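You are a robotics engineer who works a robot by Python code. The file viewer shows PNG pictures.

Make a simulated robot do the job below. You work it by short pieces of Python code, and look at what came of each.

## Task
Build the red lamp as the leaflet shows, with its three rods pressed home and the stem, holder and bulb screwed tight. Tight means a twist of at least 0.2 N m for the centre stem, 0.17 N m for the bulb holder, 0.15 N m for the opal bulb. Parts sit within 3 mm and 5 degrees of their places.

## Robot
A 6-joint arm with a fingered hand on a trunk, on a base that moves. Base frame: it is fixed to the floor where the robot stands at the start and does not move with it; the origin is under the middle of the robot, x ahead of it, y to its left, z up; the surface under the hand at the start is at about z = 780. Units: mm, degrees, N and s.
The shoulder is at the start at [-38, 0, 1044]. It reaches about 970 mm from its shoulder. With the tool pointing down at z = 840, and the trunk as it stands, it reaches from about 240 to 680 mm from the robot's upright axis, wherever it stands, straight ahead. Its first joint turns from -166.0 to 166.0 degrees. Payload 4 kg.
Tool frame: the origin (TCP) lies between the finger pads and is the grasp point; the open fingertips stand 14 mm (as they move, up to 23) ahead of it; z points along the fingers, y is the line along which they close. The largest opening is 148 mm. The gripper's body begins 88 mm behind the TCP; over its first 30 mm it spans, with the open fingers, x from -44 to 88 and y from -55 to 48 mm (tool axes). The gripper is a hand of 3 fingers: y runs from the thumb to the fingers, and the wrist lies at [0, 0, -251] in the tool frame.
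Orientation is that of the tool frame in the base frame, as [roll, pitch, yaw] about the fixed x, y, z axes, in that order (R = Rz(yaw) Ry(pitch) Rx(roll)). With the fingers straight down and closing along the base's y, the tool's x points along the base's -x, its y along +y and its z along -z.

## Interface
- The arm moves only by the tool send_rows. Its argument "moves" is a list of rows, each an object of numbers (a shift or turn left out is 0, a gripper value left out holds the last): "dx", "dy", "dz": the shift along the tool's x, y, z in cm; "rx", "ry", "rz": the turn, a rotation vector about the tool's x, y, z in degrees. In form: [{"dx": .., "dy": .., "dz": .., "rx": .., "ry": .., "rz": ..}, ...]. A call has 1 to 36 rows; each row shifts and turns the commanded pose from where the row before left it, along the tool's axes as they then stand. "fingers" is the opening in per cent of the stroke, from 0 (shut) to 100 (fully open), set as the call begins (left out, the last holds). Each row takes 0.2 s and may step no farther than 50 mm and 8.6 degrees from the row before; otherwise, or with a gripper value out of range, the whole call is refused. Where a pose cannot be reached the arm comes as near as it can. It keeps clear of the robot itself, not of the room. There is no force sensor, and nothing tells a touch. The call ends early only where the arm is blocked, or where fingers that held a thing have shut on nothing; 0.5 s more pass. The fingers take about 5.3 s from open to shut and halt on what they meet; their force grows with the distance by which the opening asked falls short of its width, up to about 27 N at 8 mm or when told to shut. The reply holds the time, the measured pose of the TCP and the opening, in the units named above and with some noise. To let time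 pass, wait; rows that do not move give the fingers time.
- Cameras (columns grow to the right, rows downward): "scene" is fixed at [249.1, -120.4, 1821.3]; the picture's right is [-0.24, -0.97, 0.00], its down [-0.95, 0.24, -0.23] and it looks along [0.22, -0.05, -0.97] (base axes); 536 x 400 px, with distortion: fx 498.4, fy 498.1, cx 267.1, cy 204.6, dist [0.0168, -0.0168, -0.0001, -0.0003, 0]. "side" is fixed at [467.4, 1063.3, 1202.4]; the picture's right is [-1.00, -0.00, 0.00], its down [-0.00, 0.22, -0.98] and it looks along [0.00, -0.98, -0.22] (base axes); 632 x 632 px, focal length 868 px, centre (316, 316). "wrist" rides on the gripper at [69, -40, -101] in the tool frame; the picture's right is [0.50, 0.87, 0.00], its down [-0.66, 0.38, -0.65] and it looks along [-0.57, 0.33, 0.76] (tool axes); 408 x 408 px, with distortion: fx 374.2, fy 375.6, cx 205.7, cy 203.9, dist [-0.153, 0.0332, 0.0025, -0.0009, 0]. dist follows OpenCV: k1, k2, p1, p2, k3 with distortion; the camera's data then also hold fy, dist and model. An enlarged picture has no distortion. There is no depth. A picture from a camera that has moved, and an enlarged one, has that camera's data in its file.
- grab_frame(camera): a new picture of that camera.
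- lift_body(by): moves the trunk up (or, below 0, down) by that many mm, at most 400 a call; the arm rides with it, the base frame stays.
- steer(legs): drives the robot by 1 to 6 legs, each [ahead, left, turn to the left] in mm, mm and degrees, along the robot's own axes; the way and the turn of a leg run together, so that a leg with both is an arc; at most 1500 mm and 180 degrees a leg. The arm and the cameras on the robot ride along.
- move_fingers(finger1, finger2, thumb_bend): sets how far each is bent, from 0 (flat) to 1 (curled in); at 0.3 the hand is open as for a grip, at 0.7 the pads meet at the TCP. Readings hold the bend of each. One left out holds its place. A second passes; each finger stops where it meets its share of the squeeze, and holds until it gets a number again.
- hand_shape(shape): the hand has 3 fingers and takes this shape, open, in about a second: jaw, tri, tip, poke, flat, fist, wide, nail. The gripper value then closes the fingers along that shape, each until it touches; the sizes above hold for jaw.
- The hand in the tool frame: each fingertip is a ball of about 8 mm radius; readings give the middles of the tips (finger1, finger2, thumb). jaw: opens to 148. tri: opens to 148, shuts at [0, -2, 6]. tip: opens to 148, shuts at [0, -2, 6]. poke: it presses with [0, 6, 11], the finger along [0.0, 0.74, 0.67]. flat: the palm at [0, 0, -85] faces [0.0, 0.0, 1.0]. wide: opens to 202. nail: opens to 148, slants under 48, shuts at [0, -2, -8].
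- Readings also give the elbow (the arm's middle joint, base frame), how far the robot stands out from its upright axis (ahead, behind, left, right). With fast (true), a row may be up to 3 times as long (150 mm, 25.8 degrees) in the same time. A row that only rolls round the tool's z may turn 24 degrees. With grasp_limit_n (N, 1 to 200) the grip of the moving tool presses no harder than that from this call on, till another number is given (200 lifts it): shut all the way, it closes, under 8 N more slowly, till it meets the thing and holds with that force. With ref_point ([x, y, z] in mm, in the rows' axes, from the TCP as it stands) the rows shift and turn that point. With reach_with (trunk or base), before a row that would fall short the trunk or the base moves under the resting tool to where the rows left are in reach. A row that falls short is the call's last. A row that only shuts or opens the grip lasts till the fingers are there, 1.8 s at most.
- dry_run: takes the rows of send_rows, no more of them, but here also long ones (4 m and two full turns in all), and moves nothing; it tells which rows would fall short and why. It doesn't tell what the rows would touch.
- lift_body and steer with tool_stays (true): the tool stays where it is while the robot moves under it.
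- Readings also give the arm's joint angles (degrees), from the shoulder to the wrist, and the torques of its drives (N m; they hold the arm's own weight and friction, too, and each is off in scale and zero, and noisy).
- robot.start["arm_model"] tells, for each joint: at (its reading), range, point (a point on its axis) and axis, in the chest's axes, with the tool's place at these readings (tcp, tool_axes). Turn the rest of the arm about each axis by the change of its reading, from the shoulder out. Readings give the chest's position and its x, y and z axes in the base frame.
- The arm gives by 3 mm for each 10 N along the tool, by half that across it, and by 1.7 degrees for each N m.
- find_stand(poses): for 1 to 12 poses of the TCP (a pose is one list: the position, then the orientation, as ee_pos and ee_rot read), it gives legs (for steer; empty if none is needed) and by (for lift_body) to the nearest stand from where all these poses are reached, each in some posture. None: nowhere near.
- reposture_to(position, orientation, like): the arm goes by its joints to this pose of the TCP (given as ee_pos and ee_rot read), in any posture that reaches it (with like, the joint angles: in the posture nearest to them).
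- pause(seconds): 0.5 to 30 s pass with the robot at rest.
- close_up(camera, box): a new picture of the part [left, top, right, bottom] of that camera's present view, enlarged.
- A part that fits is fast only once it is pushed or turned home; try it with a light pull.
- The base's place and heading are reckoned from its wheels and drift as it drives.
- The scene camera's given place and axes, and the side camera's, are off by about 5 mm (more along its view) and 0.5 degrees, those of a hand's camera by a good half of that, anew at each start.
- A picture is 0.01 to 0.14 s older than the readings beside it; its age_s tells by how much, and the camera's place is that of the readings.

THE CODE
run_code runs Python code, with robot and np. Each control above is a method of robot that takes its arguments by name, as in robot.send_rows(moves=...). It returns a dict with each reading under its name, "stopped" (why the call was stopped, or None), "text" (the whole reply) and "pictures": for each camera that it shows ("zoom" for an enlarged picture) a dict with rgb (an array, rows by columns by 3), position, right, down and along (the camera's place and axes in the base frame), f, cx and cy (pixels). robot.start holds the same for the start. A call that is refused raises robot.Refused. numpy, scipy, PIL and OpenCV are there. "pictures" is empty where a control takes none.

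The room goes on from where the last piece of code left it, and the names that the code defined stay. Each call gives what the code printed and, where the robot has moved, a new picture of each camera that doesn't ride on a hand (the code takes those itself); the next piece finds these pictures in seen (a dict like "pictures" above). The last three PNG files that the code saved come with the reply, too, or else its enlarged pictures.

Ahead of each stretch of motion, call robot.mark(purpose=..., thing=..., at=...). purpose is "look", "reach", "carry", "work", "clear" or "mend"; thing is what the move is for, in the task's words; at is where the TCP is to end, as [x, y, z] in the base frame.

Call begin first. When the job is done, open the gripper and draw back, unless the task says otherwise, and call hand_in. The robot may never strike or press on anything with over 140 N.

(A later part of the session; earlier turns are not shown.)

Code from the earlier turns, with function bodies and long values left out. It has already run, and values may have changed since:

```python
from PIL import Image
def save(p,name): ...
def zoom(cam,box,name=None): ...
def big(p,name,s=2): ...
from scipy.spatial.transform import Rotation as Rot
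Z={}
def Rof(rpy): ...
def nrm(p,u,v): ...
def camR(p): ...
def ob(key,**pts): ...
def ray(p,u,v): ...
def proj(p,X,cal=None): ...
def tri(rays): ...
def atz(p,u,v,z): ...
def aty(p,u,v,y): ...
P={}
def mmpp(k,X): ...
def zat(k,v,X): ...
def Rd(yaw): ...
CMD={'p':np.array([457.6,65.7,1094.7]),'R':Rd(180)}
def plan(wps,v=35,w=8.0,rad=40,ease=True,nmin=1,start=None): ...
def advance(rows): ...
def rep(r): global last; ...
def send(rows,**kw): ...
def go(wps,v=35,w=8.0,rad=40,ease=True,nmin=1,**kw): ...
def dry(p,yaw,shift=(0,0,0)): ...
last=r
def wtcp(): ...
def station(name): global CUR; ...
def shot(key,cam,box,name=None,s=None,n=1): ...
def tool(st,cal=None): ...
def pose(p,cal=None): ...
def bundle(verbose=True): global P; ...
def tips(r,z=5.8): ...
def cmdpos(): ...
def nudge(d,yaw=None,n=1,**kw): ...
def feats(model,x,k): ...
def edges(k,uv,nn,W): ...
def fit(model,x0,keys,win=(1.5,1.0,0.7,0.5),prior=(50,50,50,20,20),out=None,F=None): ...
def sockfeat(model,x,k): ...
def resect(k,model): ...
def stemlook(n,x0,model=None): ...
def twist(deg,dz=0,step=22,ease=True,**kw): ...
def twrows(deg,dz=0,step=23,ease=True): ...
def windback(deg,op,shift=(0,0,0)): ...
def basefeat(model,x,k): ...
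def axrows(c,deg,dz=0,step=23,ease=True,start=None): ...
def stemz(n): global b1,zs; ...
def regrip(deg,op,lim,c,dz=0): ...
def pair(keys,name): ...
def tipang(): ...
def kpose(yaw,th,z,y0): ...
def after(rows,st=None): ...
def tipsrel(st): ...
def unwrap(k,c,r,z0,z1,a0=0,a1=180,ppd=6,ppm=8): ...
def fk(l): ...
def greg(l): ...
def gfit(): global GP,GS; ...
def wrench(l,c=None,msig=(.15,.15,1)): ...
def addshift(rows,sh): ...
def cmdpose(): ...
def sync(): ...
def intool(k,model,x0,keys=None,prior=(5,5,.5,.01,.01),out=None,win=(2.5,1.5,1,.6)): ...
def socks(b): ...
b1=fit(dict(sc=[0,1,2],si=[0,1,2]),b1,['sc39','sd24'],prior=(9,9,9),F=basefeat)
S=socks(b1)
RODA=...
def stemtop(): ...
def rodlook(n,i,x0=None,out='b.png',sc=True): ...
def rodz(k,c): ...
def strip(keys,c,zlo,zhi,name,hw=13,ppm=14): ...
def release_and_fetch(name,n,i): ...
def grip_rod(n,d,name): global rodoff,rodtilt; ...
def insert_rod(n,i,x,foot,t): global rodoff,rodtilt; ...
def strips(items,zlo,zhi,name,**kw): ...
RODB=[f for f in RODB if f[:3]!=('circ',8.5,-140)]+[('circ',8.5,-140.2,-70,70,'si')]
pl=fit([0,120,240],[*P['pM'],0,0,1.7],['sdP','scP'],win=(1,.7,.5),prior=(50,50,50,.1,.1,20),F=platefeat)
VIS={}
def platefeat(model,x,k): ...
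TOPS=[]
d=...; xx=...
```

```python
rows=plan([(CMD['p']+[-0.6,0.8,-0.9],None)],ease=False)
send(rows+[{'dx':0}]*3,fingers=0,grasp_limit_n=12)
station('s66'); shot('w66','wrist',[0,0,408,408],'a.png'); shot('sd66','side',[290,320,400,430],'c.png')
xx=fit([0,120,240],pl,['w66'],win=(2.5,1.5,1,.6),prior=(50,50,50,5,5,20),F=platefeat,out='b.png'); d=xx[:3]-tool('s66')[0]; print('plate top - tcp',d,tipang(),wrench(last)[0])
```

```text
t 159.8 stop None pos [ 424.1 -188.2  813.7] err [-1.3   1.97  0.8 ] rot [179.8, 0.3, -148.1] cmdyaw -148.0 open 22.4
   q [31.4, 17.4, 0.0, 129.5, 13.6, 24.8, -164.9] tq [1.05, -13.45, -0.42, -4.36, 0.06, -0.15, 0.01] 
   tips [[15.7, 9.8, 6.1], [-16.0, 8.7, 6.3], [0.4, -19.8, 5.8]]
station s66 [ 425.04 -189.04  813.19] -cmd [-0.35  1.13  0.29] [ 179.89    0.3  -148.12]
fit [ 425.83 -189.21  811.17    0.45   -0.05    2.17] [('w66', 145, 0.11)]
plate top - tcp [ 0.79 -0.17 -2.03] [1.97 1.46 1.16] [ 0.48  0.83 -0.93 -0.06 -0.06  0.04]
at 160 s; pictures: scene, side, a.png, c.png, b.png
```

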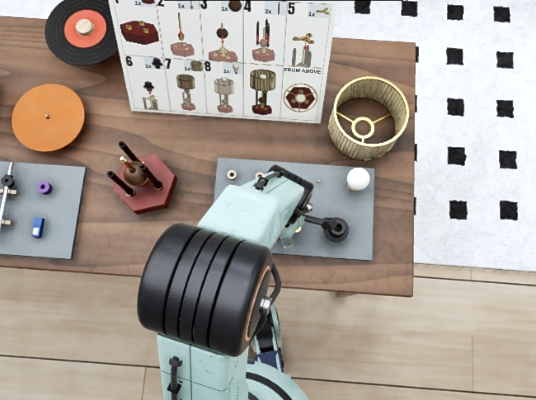

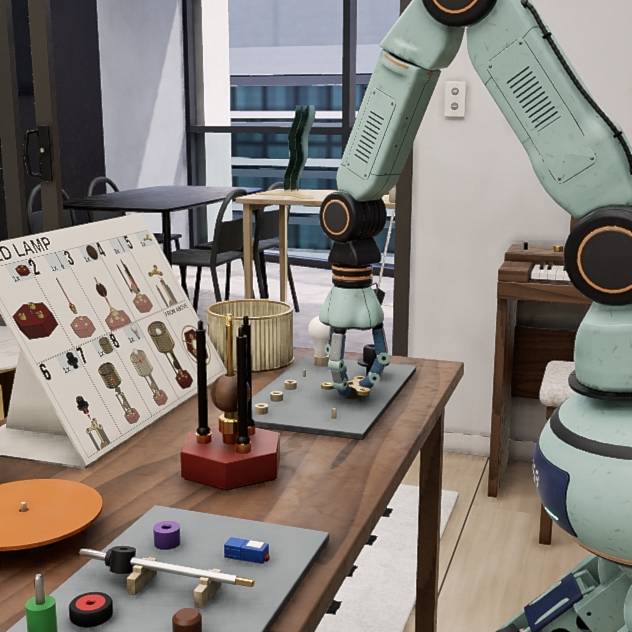

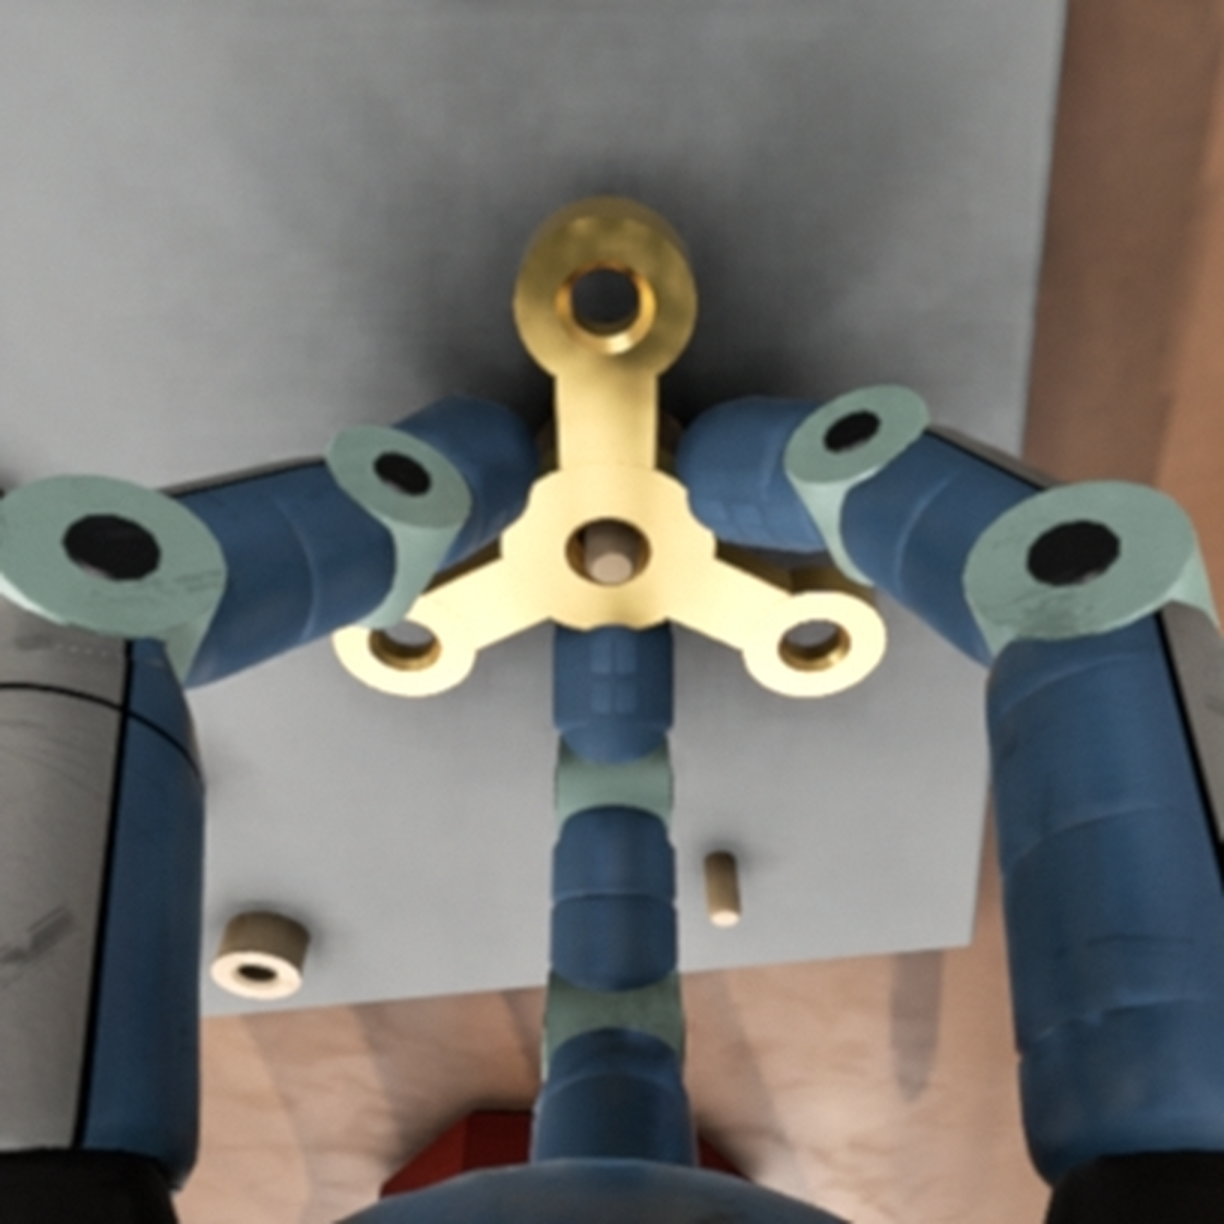

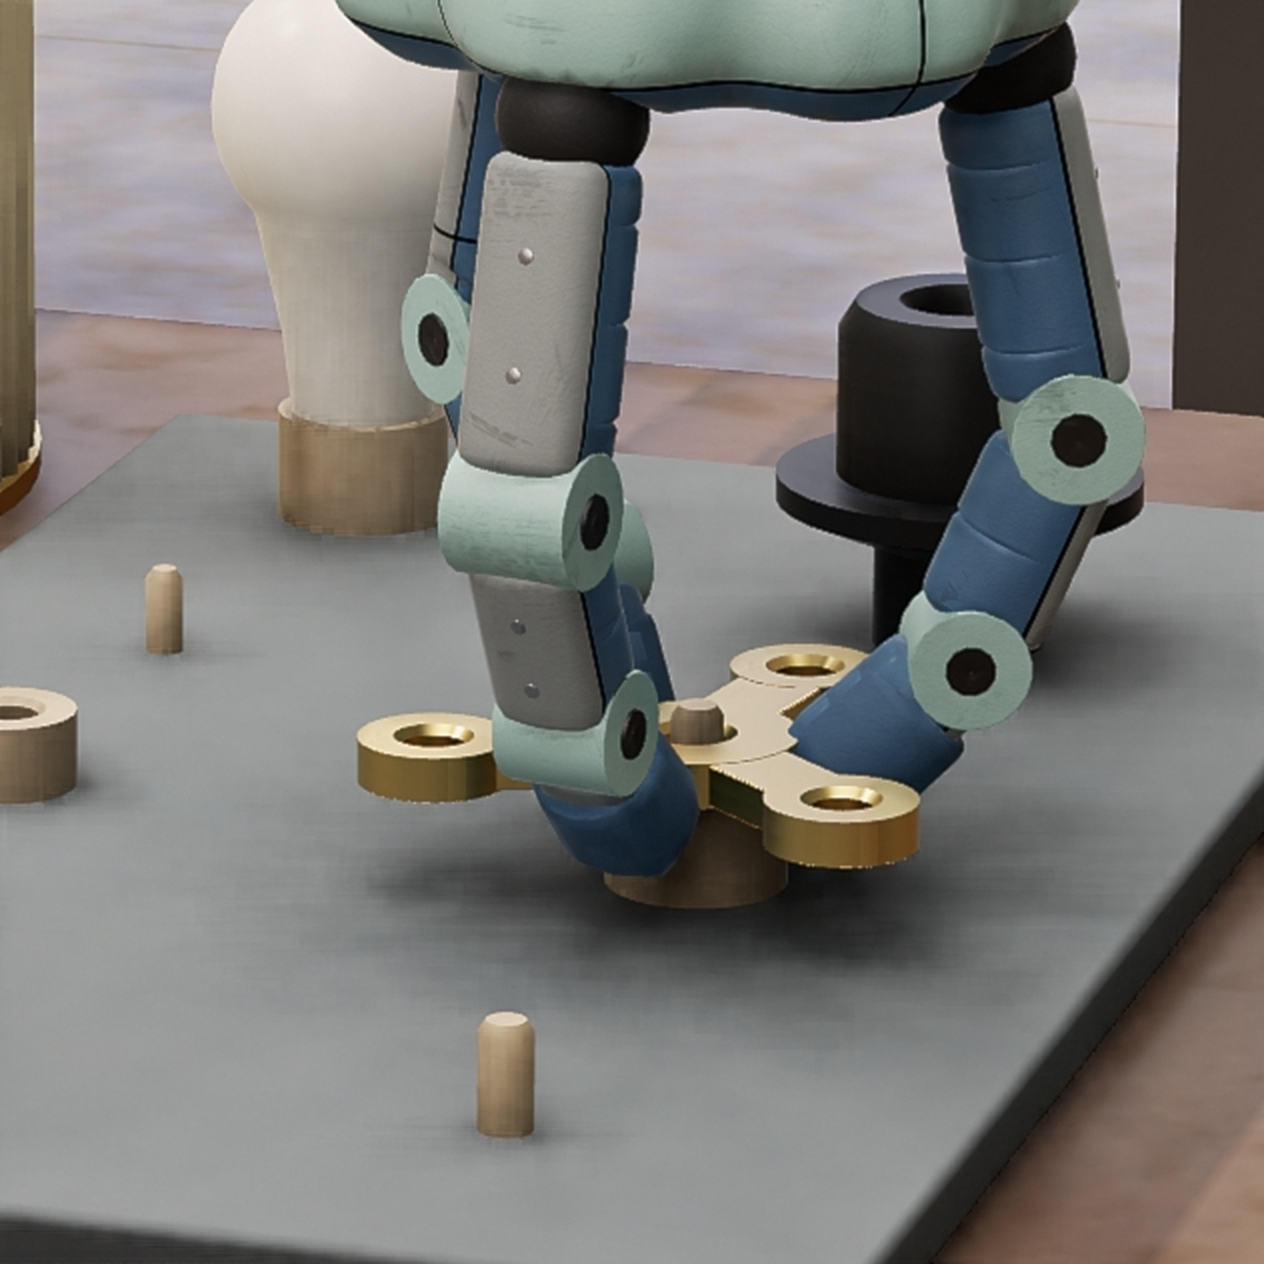

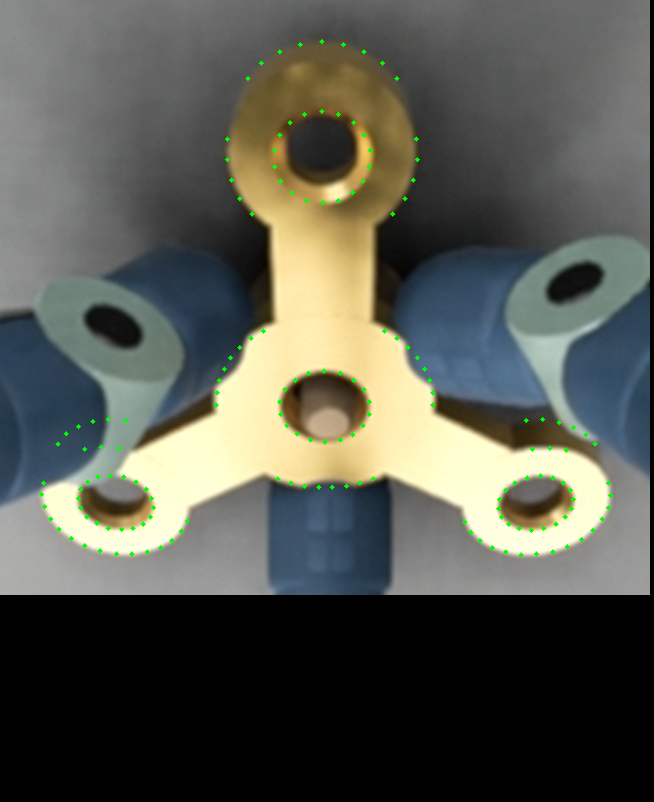

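```python
sync(); ploff=d.copy()
robot.mark(purpose='carry',thing='spider plate',at=[float(b1[0]),float(b1[1]),964.2])
c=np.array([b1[0],b1[1]])-ploff[:2]
go([(CMD['p']+[0,0,18],None),(CMD['p']+[0,0,60],None),([c[0]-50,c[1]-85,1012],209.4),([c[0],c[1],1008],None),([c[0],c[1],988],None)],v=26,rad=24)
def platelook(n,x0=None):
    k=str(n); station('s'+k); shot('w'+k,'wrist',[0,0,408,408],'a.png'); shot('sd'+k,'side',[175,270,280,375],'c.png'); shot('sc'+k,'scene',[80,120,187,207])
    t=tool('s'+k)[0]; x0=x0 if x0 is not None else [*(t+ploff),0,0,-.45]
    xw=fit([0,120,240],x0,['w'+k],win=(2.5,1.5,1,.6),prior=(50,50,50,5,5,20),F=platefeat)
    xs=fit([0,120,240],xw,['sd'+k],win=(1.5,1,.6),prior=(50,1,50,5,5,20),F=platefeat,out='b.png')
    print('plate-tcp',xw[:3]-t,tipang(),wrench(last)[0]); return xw,xs,t
xw,xs,t=platelook(67)
for q in [stemtop()]+[np.r_[S[i][:2],966.9] for i in range(3)]: print(proj('w67',q))
```

```text
sync [ 0.   -0.44 -0.23]
t 164.0 stop None pos [575.5  66.6 987.3] err [-1.47  1.21 -0.7 ] rot [179.9, 0.1, -150.6] cmdyaw -150.6 open 23.3
   q [-8.3, 9.9, 0.0, 100.7, -1.7, 59.0, -110.1] tq [0.52, -14.99, -0.09, -7.49, 0.02, -0.04, 0.01] 
   tips [[15.3, 8.8, 5.7], [-17.0, 9.3, 5.1], [-0.1, -18.9, 6.8]]
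station s67 [575.47  66.1  987.1 ] -cmd [-1.5   0.71 -0.9 ] [ 179.91    0.11 -150.62]
fit [576.81  66.08 985.58   0.64  -0.44  -1.6 ] [('w67', 138, 0.07)]
fit [577.62  66.04 985.7    0.68  -0.27  -1.63] [('sd67', 140, 0.06)]
plate-tcp [ 1.35 -0.02 -1.52] [-0.09  1.32 -0.3 ] [-0.02 -0.4   0.82  0.13  0.01  0.02]
[596.21 510.43]
[411.38 569.5 ]
[593.13 247.85]
[785.01 568.35]
at 164 s; pictures: scene, side, a.png, c.png, b.png
```

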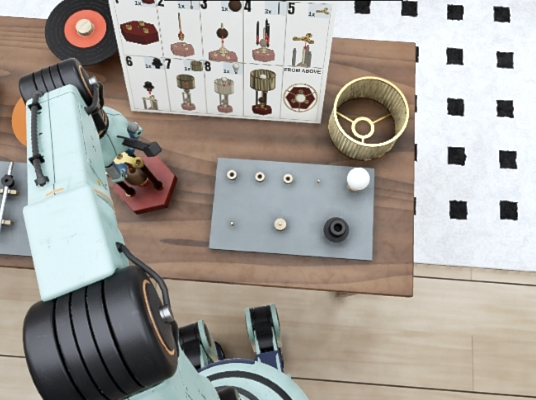

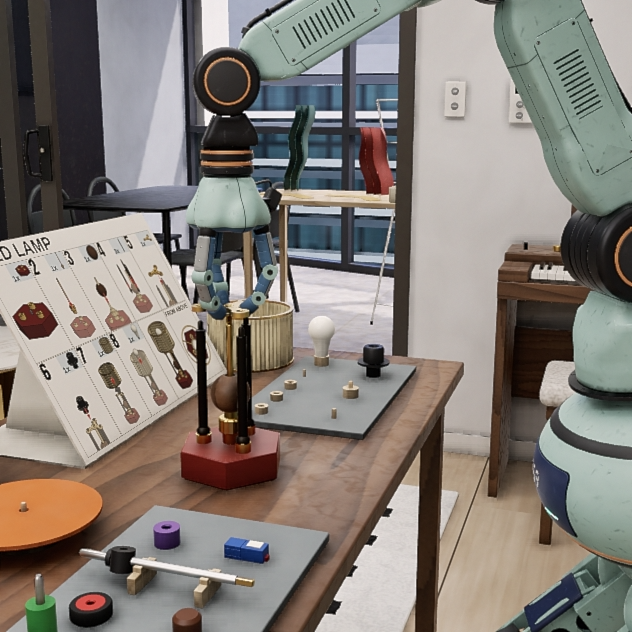

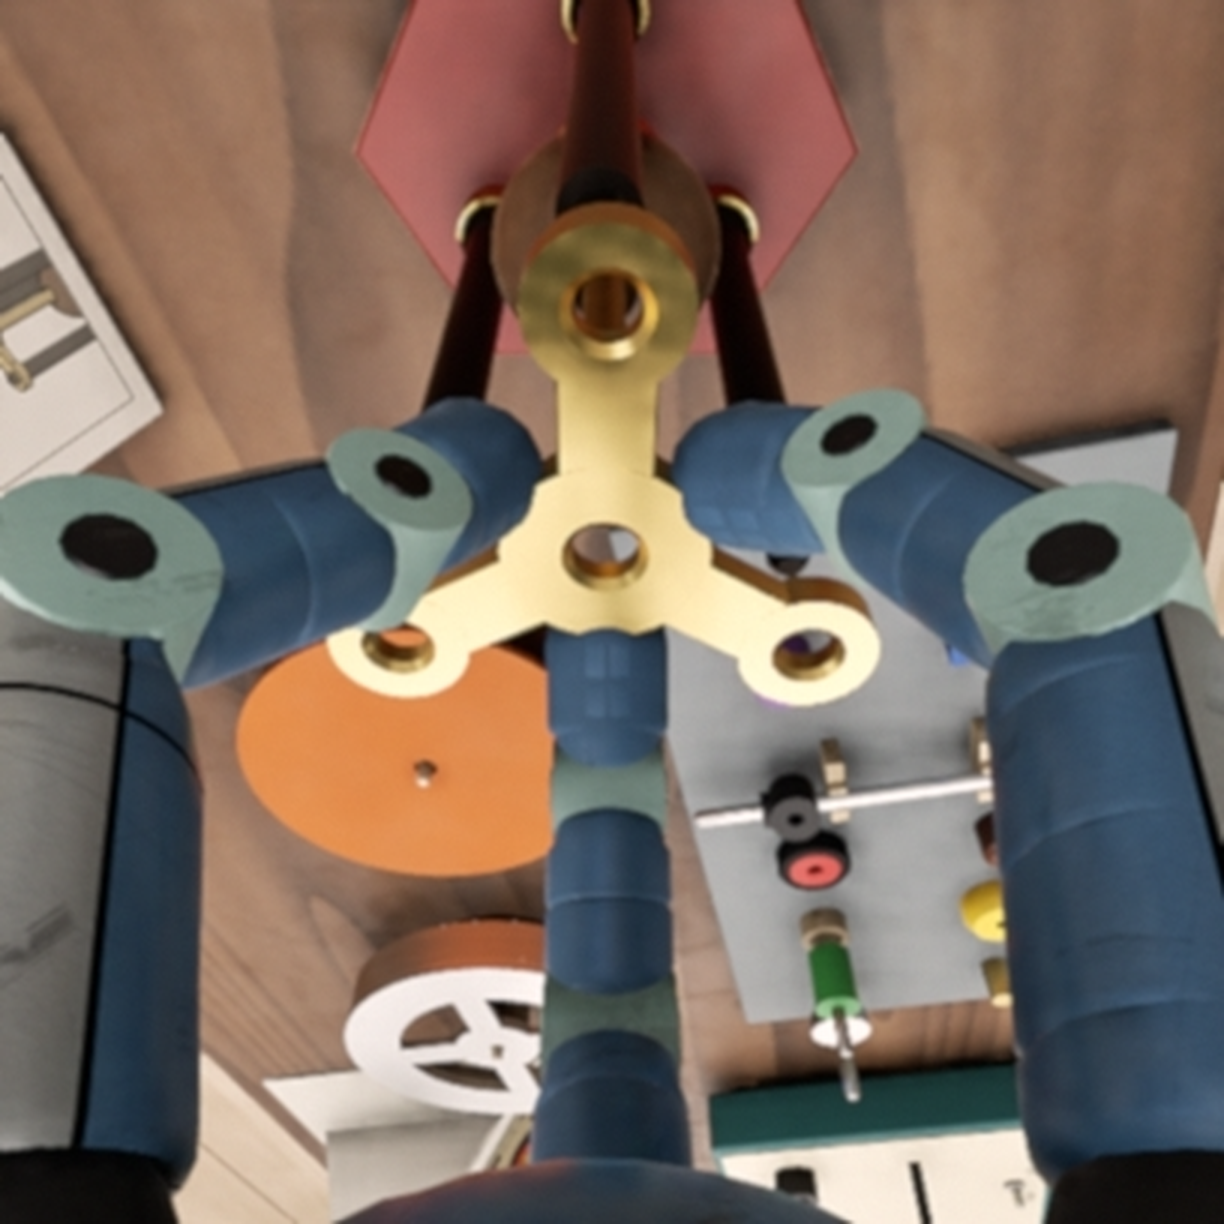

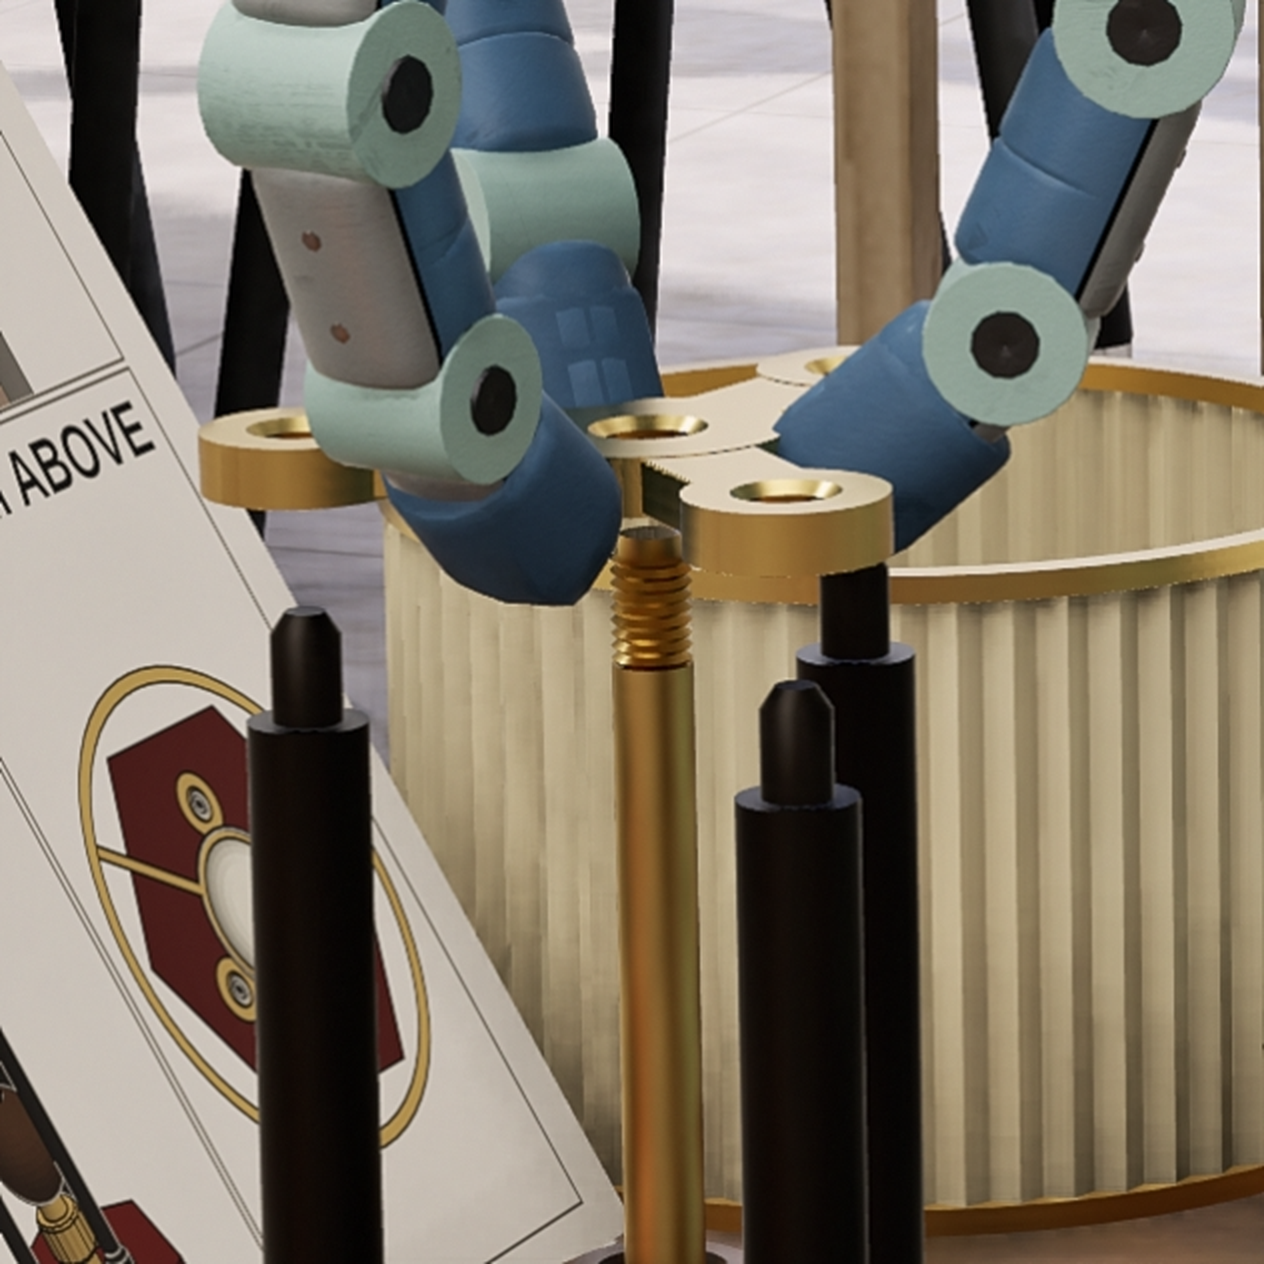

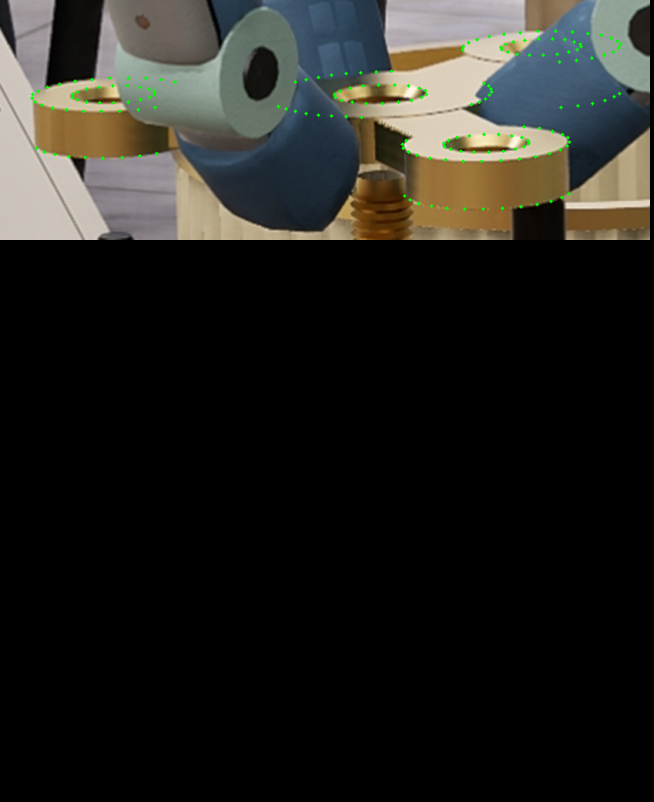

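```python
xa=fit([0,120,240],xs,['sd67','sc67'],win=(1.5,1,.6),prior=(50,50,50,5,5,20),F=platefeat,out='b.png')
resect('w67',[(S[j],9.55) for j in range(3)])
xw=fit([0,120,240],xs,['w67'],win=(2.5,1.5,1,.6),prior=(50,50,50,5,5,20),F=platefeat)
print(fit([('cyl',4,-50,-16,'si sc'),('circ',2.85,0,0,350,'sc si')],[*stemtop(),0,0],['sdT64','scT64'],win=(1,.6,.5),prior=(5,5,5,.1,.1),out='c.png'))
```

```text
fit [577.59  66.17 985.72   0.66  -0.28  -1.58] [('sd67', 139, 0.06), ('sc67', 78, 0.17)]
fit [-1.1  -0.17  0.08] [('w67', 40, 0.19)]
tcp [576.56  66.27 987.02] cmd [576.97  65.39 988.  ]
fit [577.9   66.23 985.53   0.68  -0.38  -1.61] [('w67', 138, 0.09)]
fit [577.78  65.26 974.99   0.    -0.  ] [('sdT64', 64, 0.08), ('scT64', 64, 0.2)]
[577.78  65.26 974.99   0.    -0.  ]
at 164 s; pictures: b.png, c.png
```

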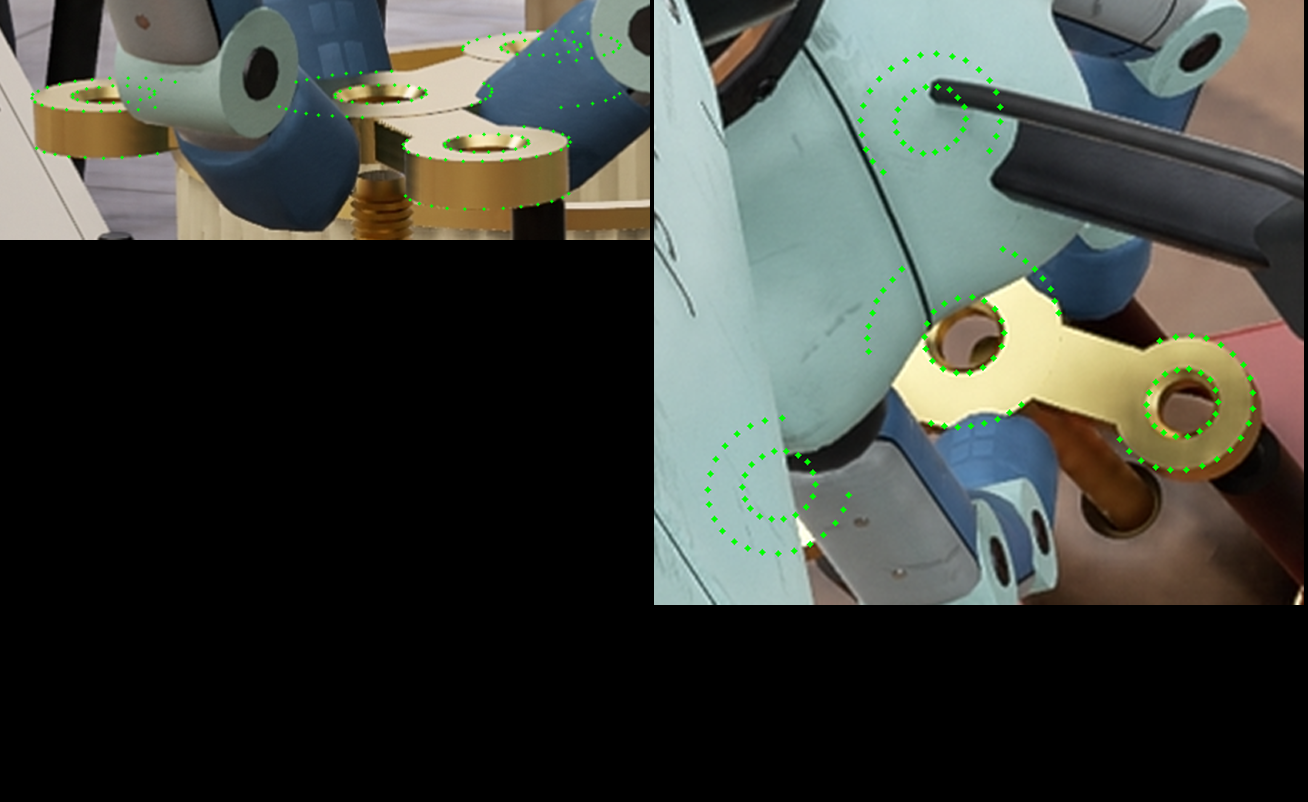

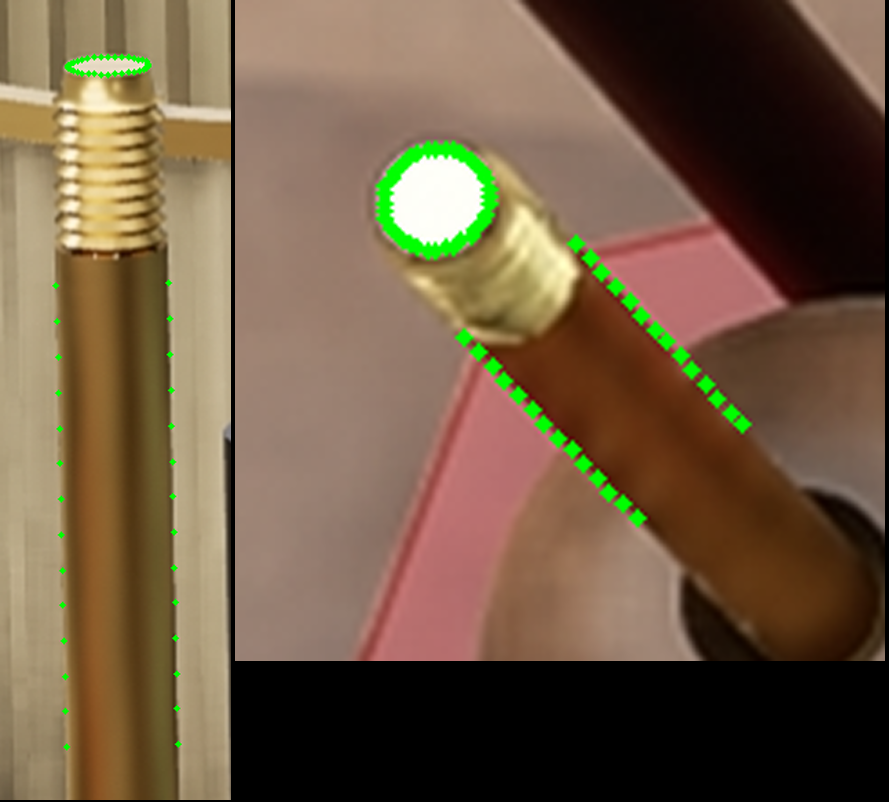

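```python
sync(); ploff=np.array([1.35,0,-1.5])
p0=CMD['p'].copy()
go([(p0+[0,-0.85,-2.8],210.55),(p0+[0,-0.85,-11.5],None)],v=3.2,rad=1.2,ease=False)
xw,xs,t=platelook(68); xa=fit([0,120,240],xs,['sd68','sc68'],win=(1.5,1,.6),prior=(50,50,50,5,5,20),F=platefeat)
if xa[2]<976 and np.hypot(*(xa[:2]-stemtop()[:2]))<0.9 and abs(xa[5]+.45)<1.5 and np.hypot(xa[3],xa[4])<2:
    p0=CMD['p'].copy(); dd=np.r_[(stemtop()[:2]-xa[:2])*.8,0]
    go([(p0+dd+[0,0,-2],210.55-.45-xa[5]),(p0+dd+[0,0,961.9-xa[2]-1.0],None)],v=3.0,rad=1,ease=False)
    xw,xs,t=platelook(69); xa=fit([0,120,240],xs,['sd69','sc69'],win=(1.5,1,.6),prior=(50,50,50,5,5,20),F=platefeat,out='b.png')
```

```text
sync [ 0.05  0.21 -0.53]
t 165.0 stop None pos [577.8  65.1 974.6] err [ 0.79  0.35 -1.37] rot [179.9, 0.2, -149.6] cmdyaw -149.4 open 23.4
   q [-8.1, 10.8, 0.0, 101.4, -1.7, 57.3, -111.2] tq [0.6, -15.24, -0.6, -6.96, 0.09, -0.12, 0.01] 
   tips [[15.7, 7.6, 5.6], [-17.0, 9.3, 5.1], [-0.1, -18.9, 6.8]]
station s68 [577.99  64.89 974.5 ] -cmd [ 0.98  0.14 -1.46] [ 179.92    0.17 -149.63]
fit [579.37  64.83 973.05   0.7   -0.36  -0.27] [('w68', 140, 0.09)]
fit [578.79  64.78 973.7    0.7   -0.34  -0.34] [('sd68', 140, 0.06)]
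plate-tcp [ 1.38 -0.06 -1.45] [-4.17  1.32 -0.3 ] [-0.28 -0.37  0.38  0.19 -0.09  0.01]
fit [578.7   65.65 973.91   0.72  -0.33  -0.41] [('sd68', 141, 0.06), ('sc68', 82, 0.15)]
at 165 s; pictures: scene, side, a.png, c.png, b.png
```

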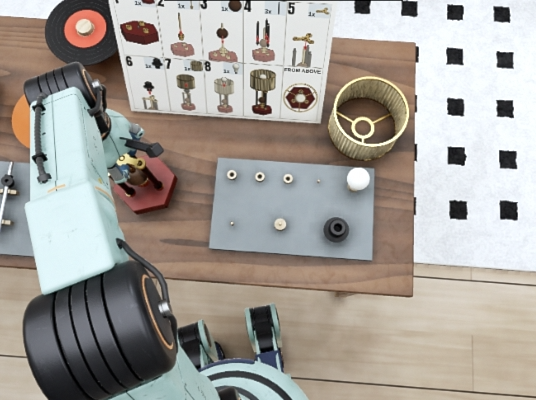

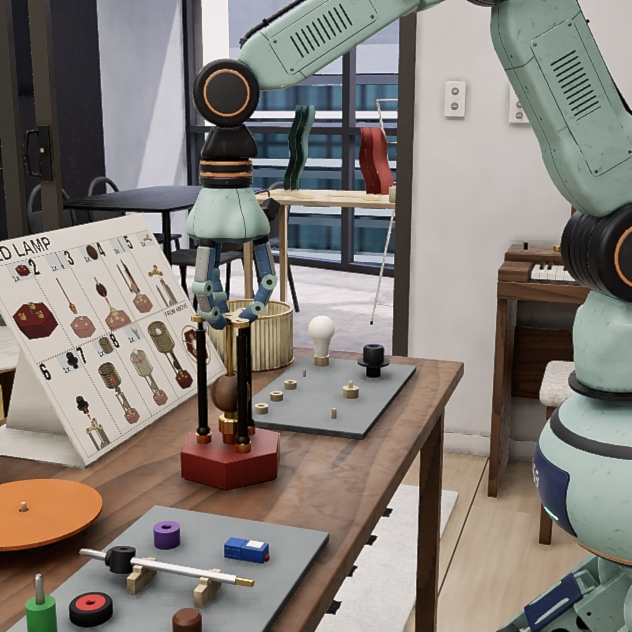

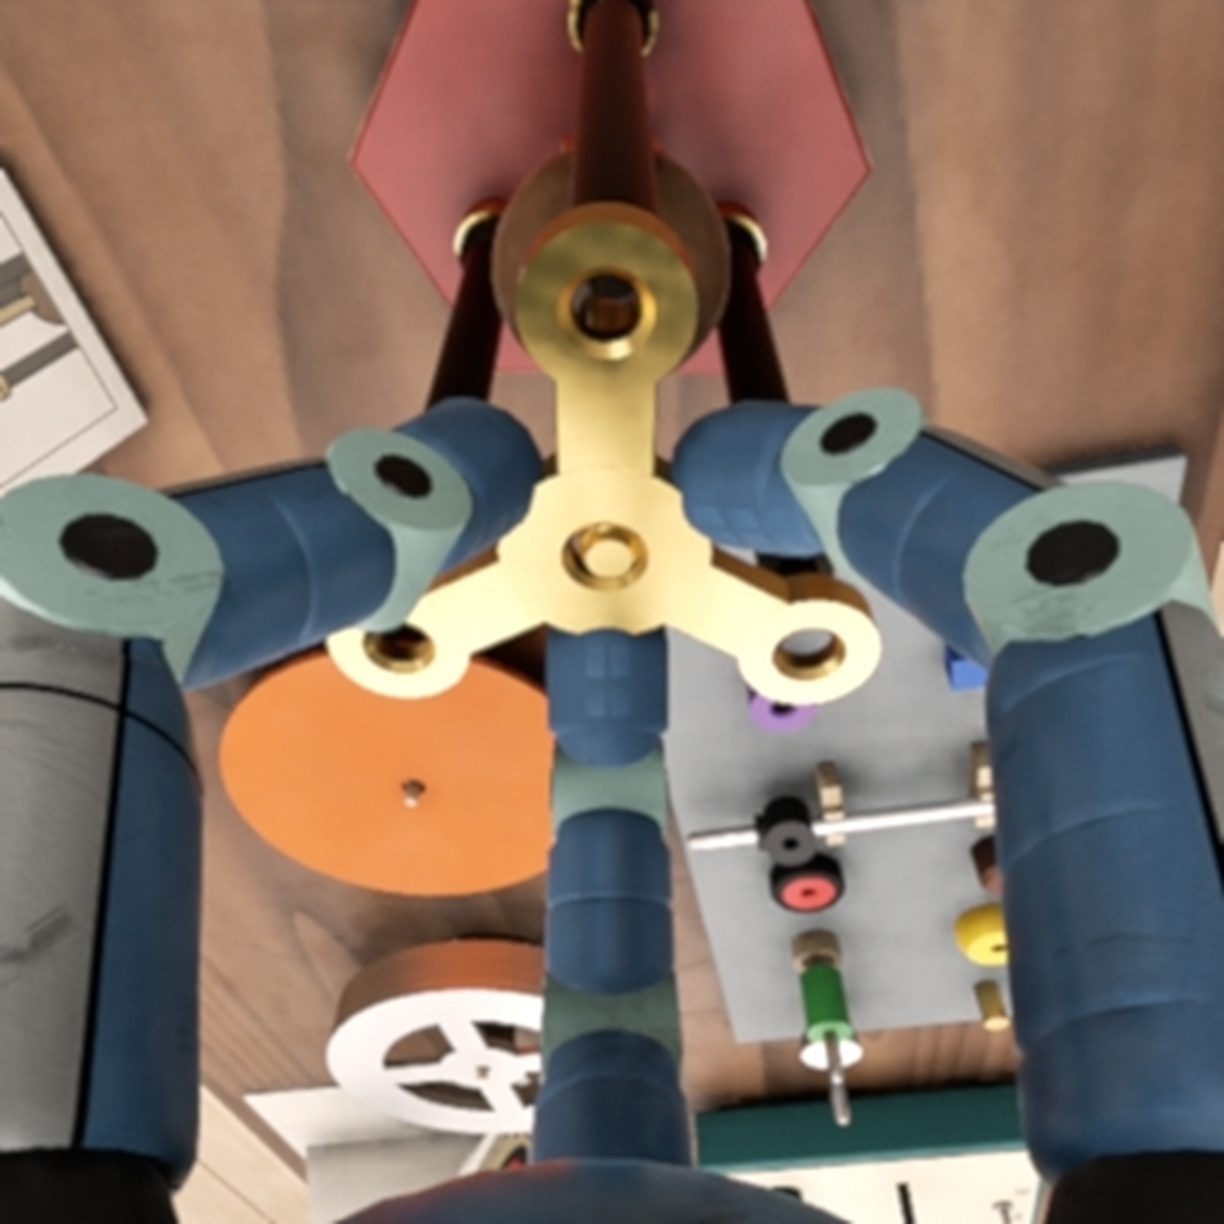

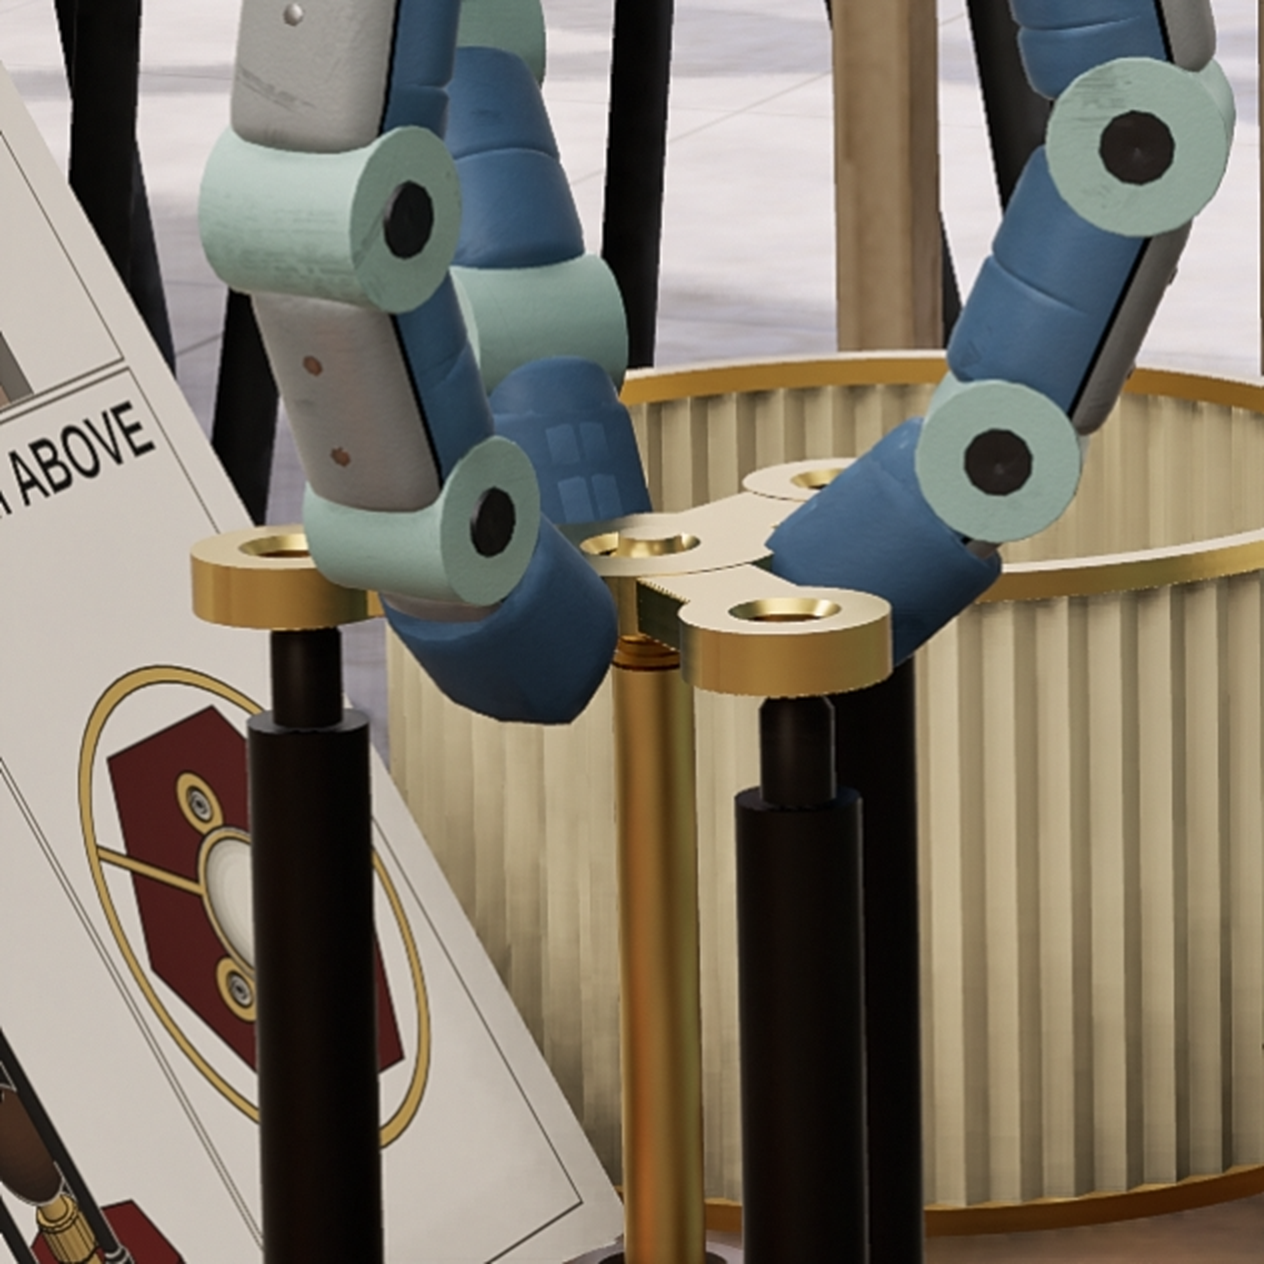

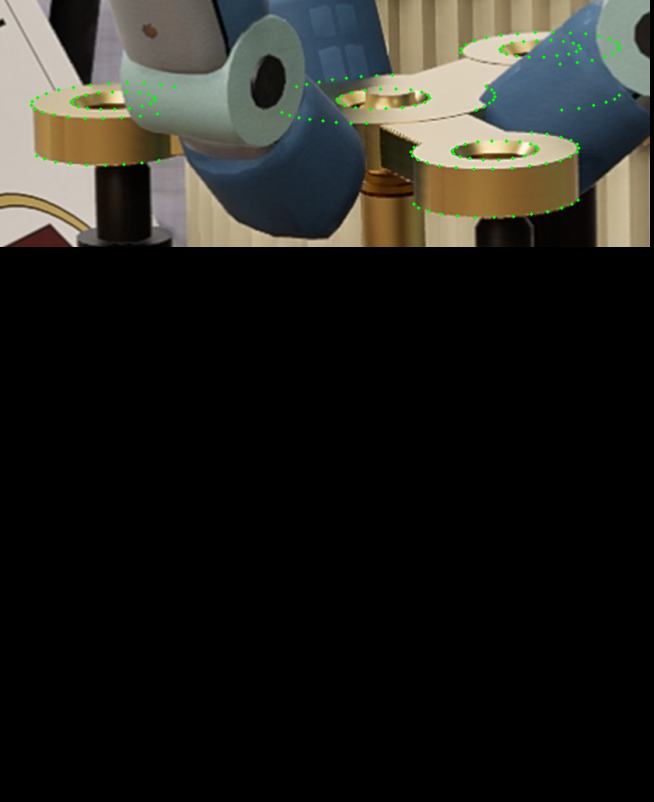

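```python
sync(); p0=CMD['p'].copy(); dd=np.array([-0.85,-0.25,0])
go([(p0+dd+[0,0,-1.5],None),(p0+dd+[0,0,961.9-xa[2]-1.6],None)],v=3.0,rad=.8,ease=False)
xw,xs,t=platelook(69); xa=fit([0,120,240],xs,['sd69','sc69'],win=(1.5,1,.6),prior=(50,50,50,5,5,20),F=platefeat,out='b.png')
shot('sdH','side',[335,325,410,400],n=3); shot('scH','scene',[300,200,372,255],'b.png',n=3)
```

```text
sync [-0.22 -0.15  0.07]
t 166.4 stop None pos [576.3  65.  963.4] err [0.36 0.65 0.98] rot [179.9, 0.2, -149.6] cmdyaw -149.4 open 23.5
   q [-8.0, 11.3, 0.0, 102.7, -1.7, 55.4, -111.3] tq [0.04, -14.97, 0.41, -6.62, -0.19, 0.28, 0.04] 
   tips [[15.6, 8.0, 4.9], [-17.0, 9.3, 5.1], [-0.1, -18.9, 6.8]]
station s69 [576.16  65.19 963.66] -cmd [0.22 0.84 1.24] [ 179.95    0.19 -149.6 ]
fit [577.79  65.29 962.31   0.76  -0.92  -0.24] [('w69', 138, 0.13)]
fit [577.48  65.23 962.57   0.71  -0.66  -0.22] [('sd69', 137, 0.07)]
plate-tcp [ 1.62  0.1  -1.35] [-2.85  1.32 -0.3 ] [-1.37 -0.5   0.45 -0.1  -0.04  0.02]
fit [577.58  64.62 962.43   0.71  -0.65  -0.24] [('sd69', 142, 0.08), ('sc69', 80, 0.14)]
at 166 s; pictures: scene, side, a.png, c.png, b.png
```

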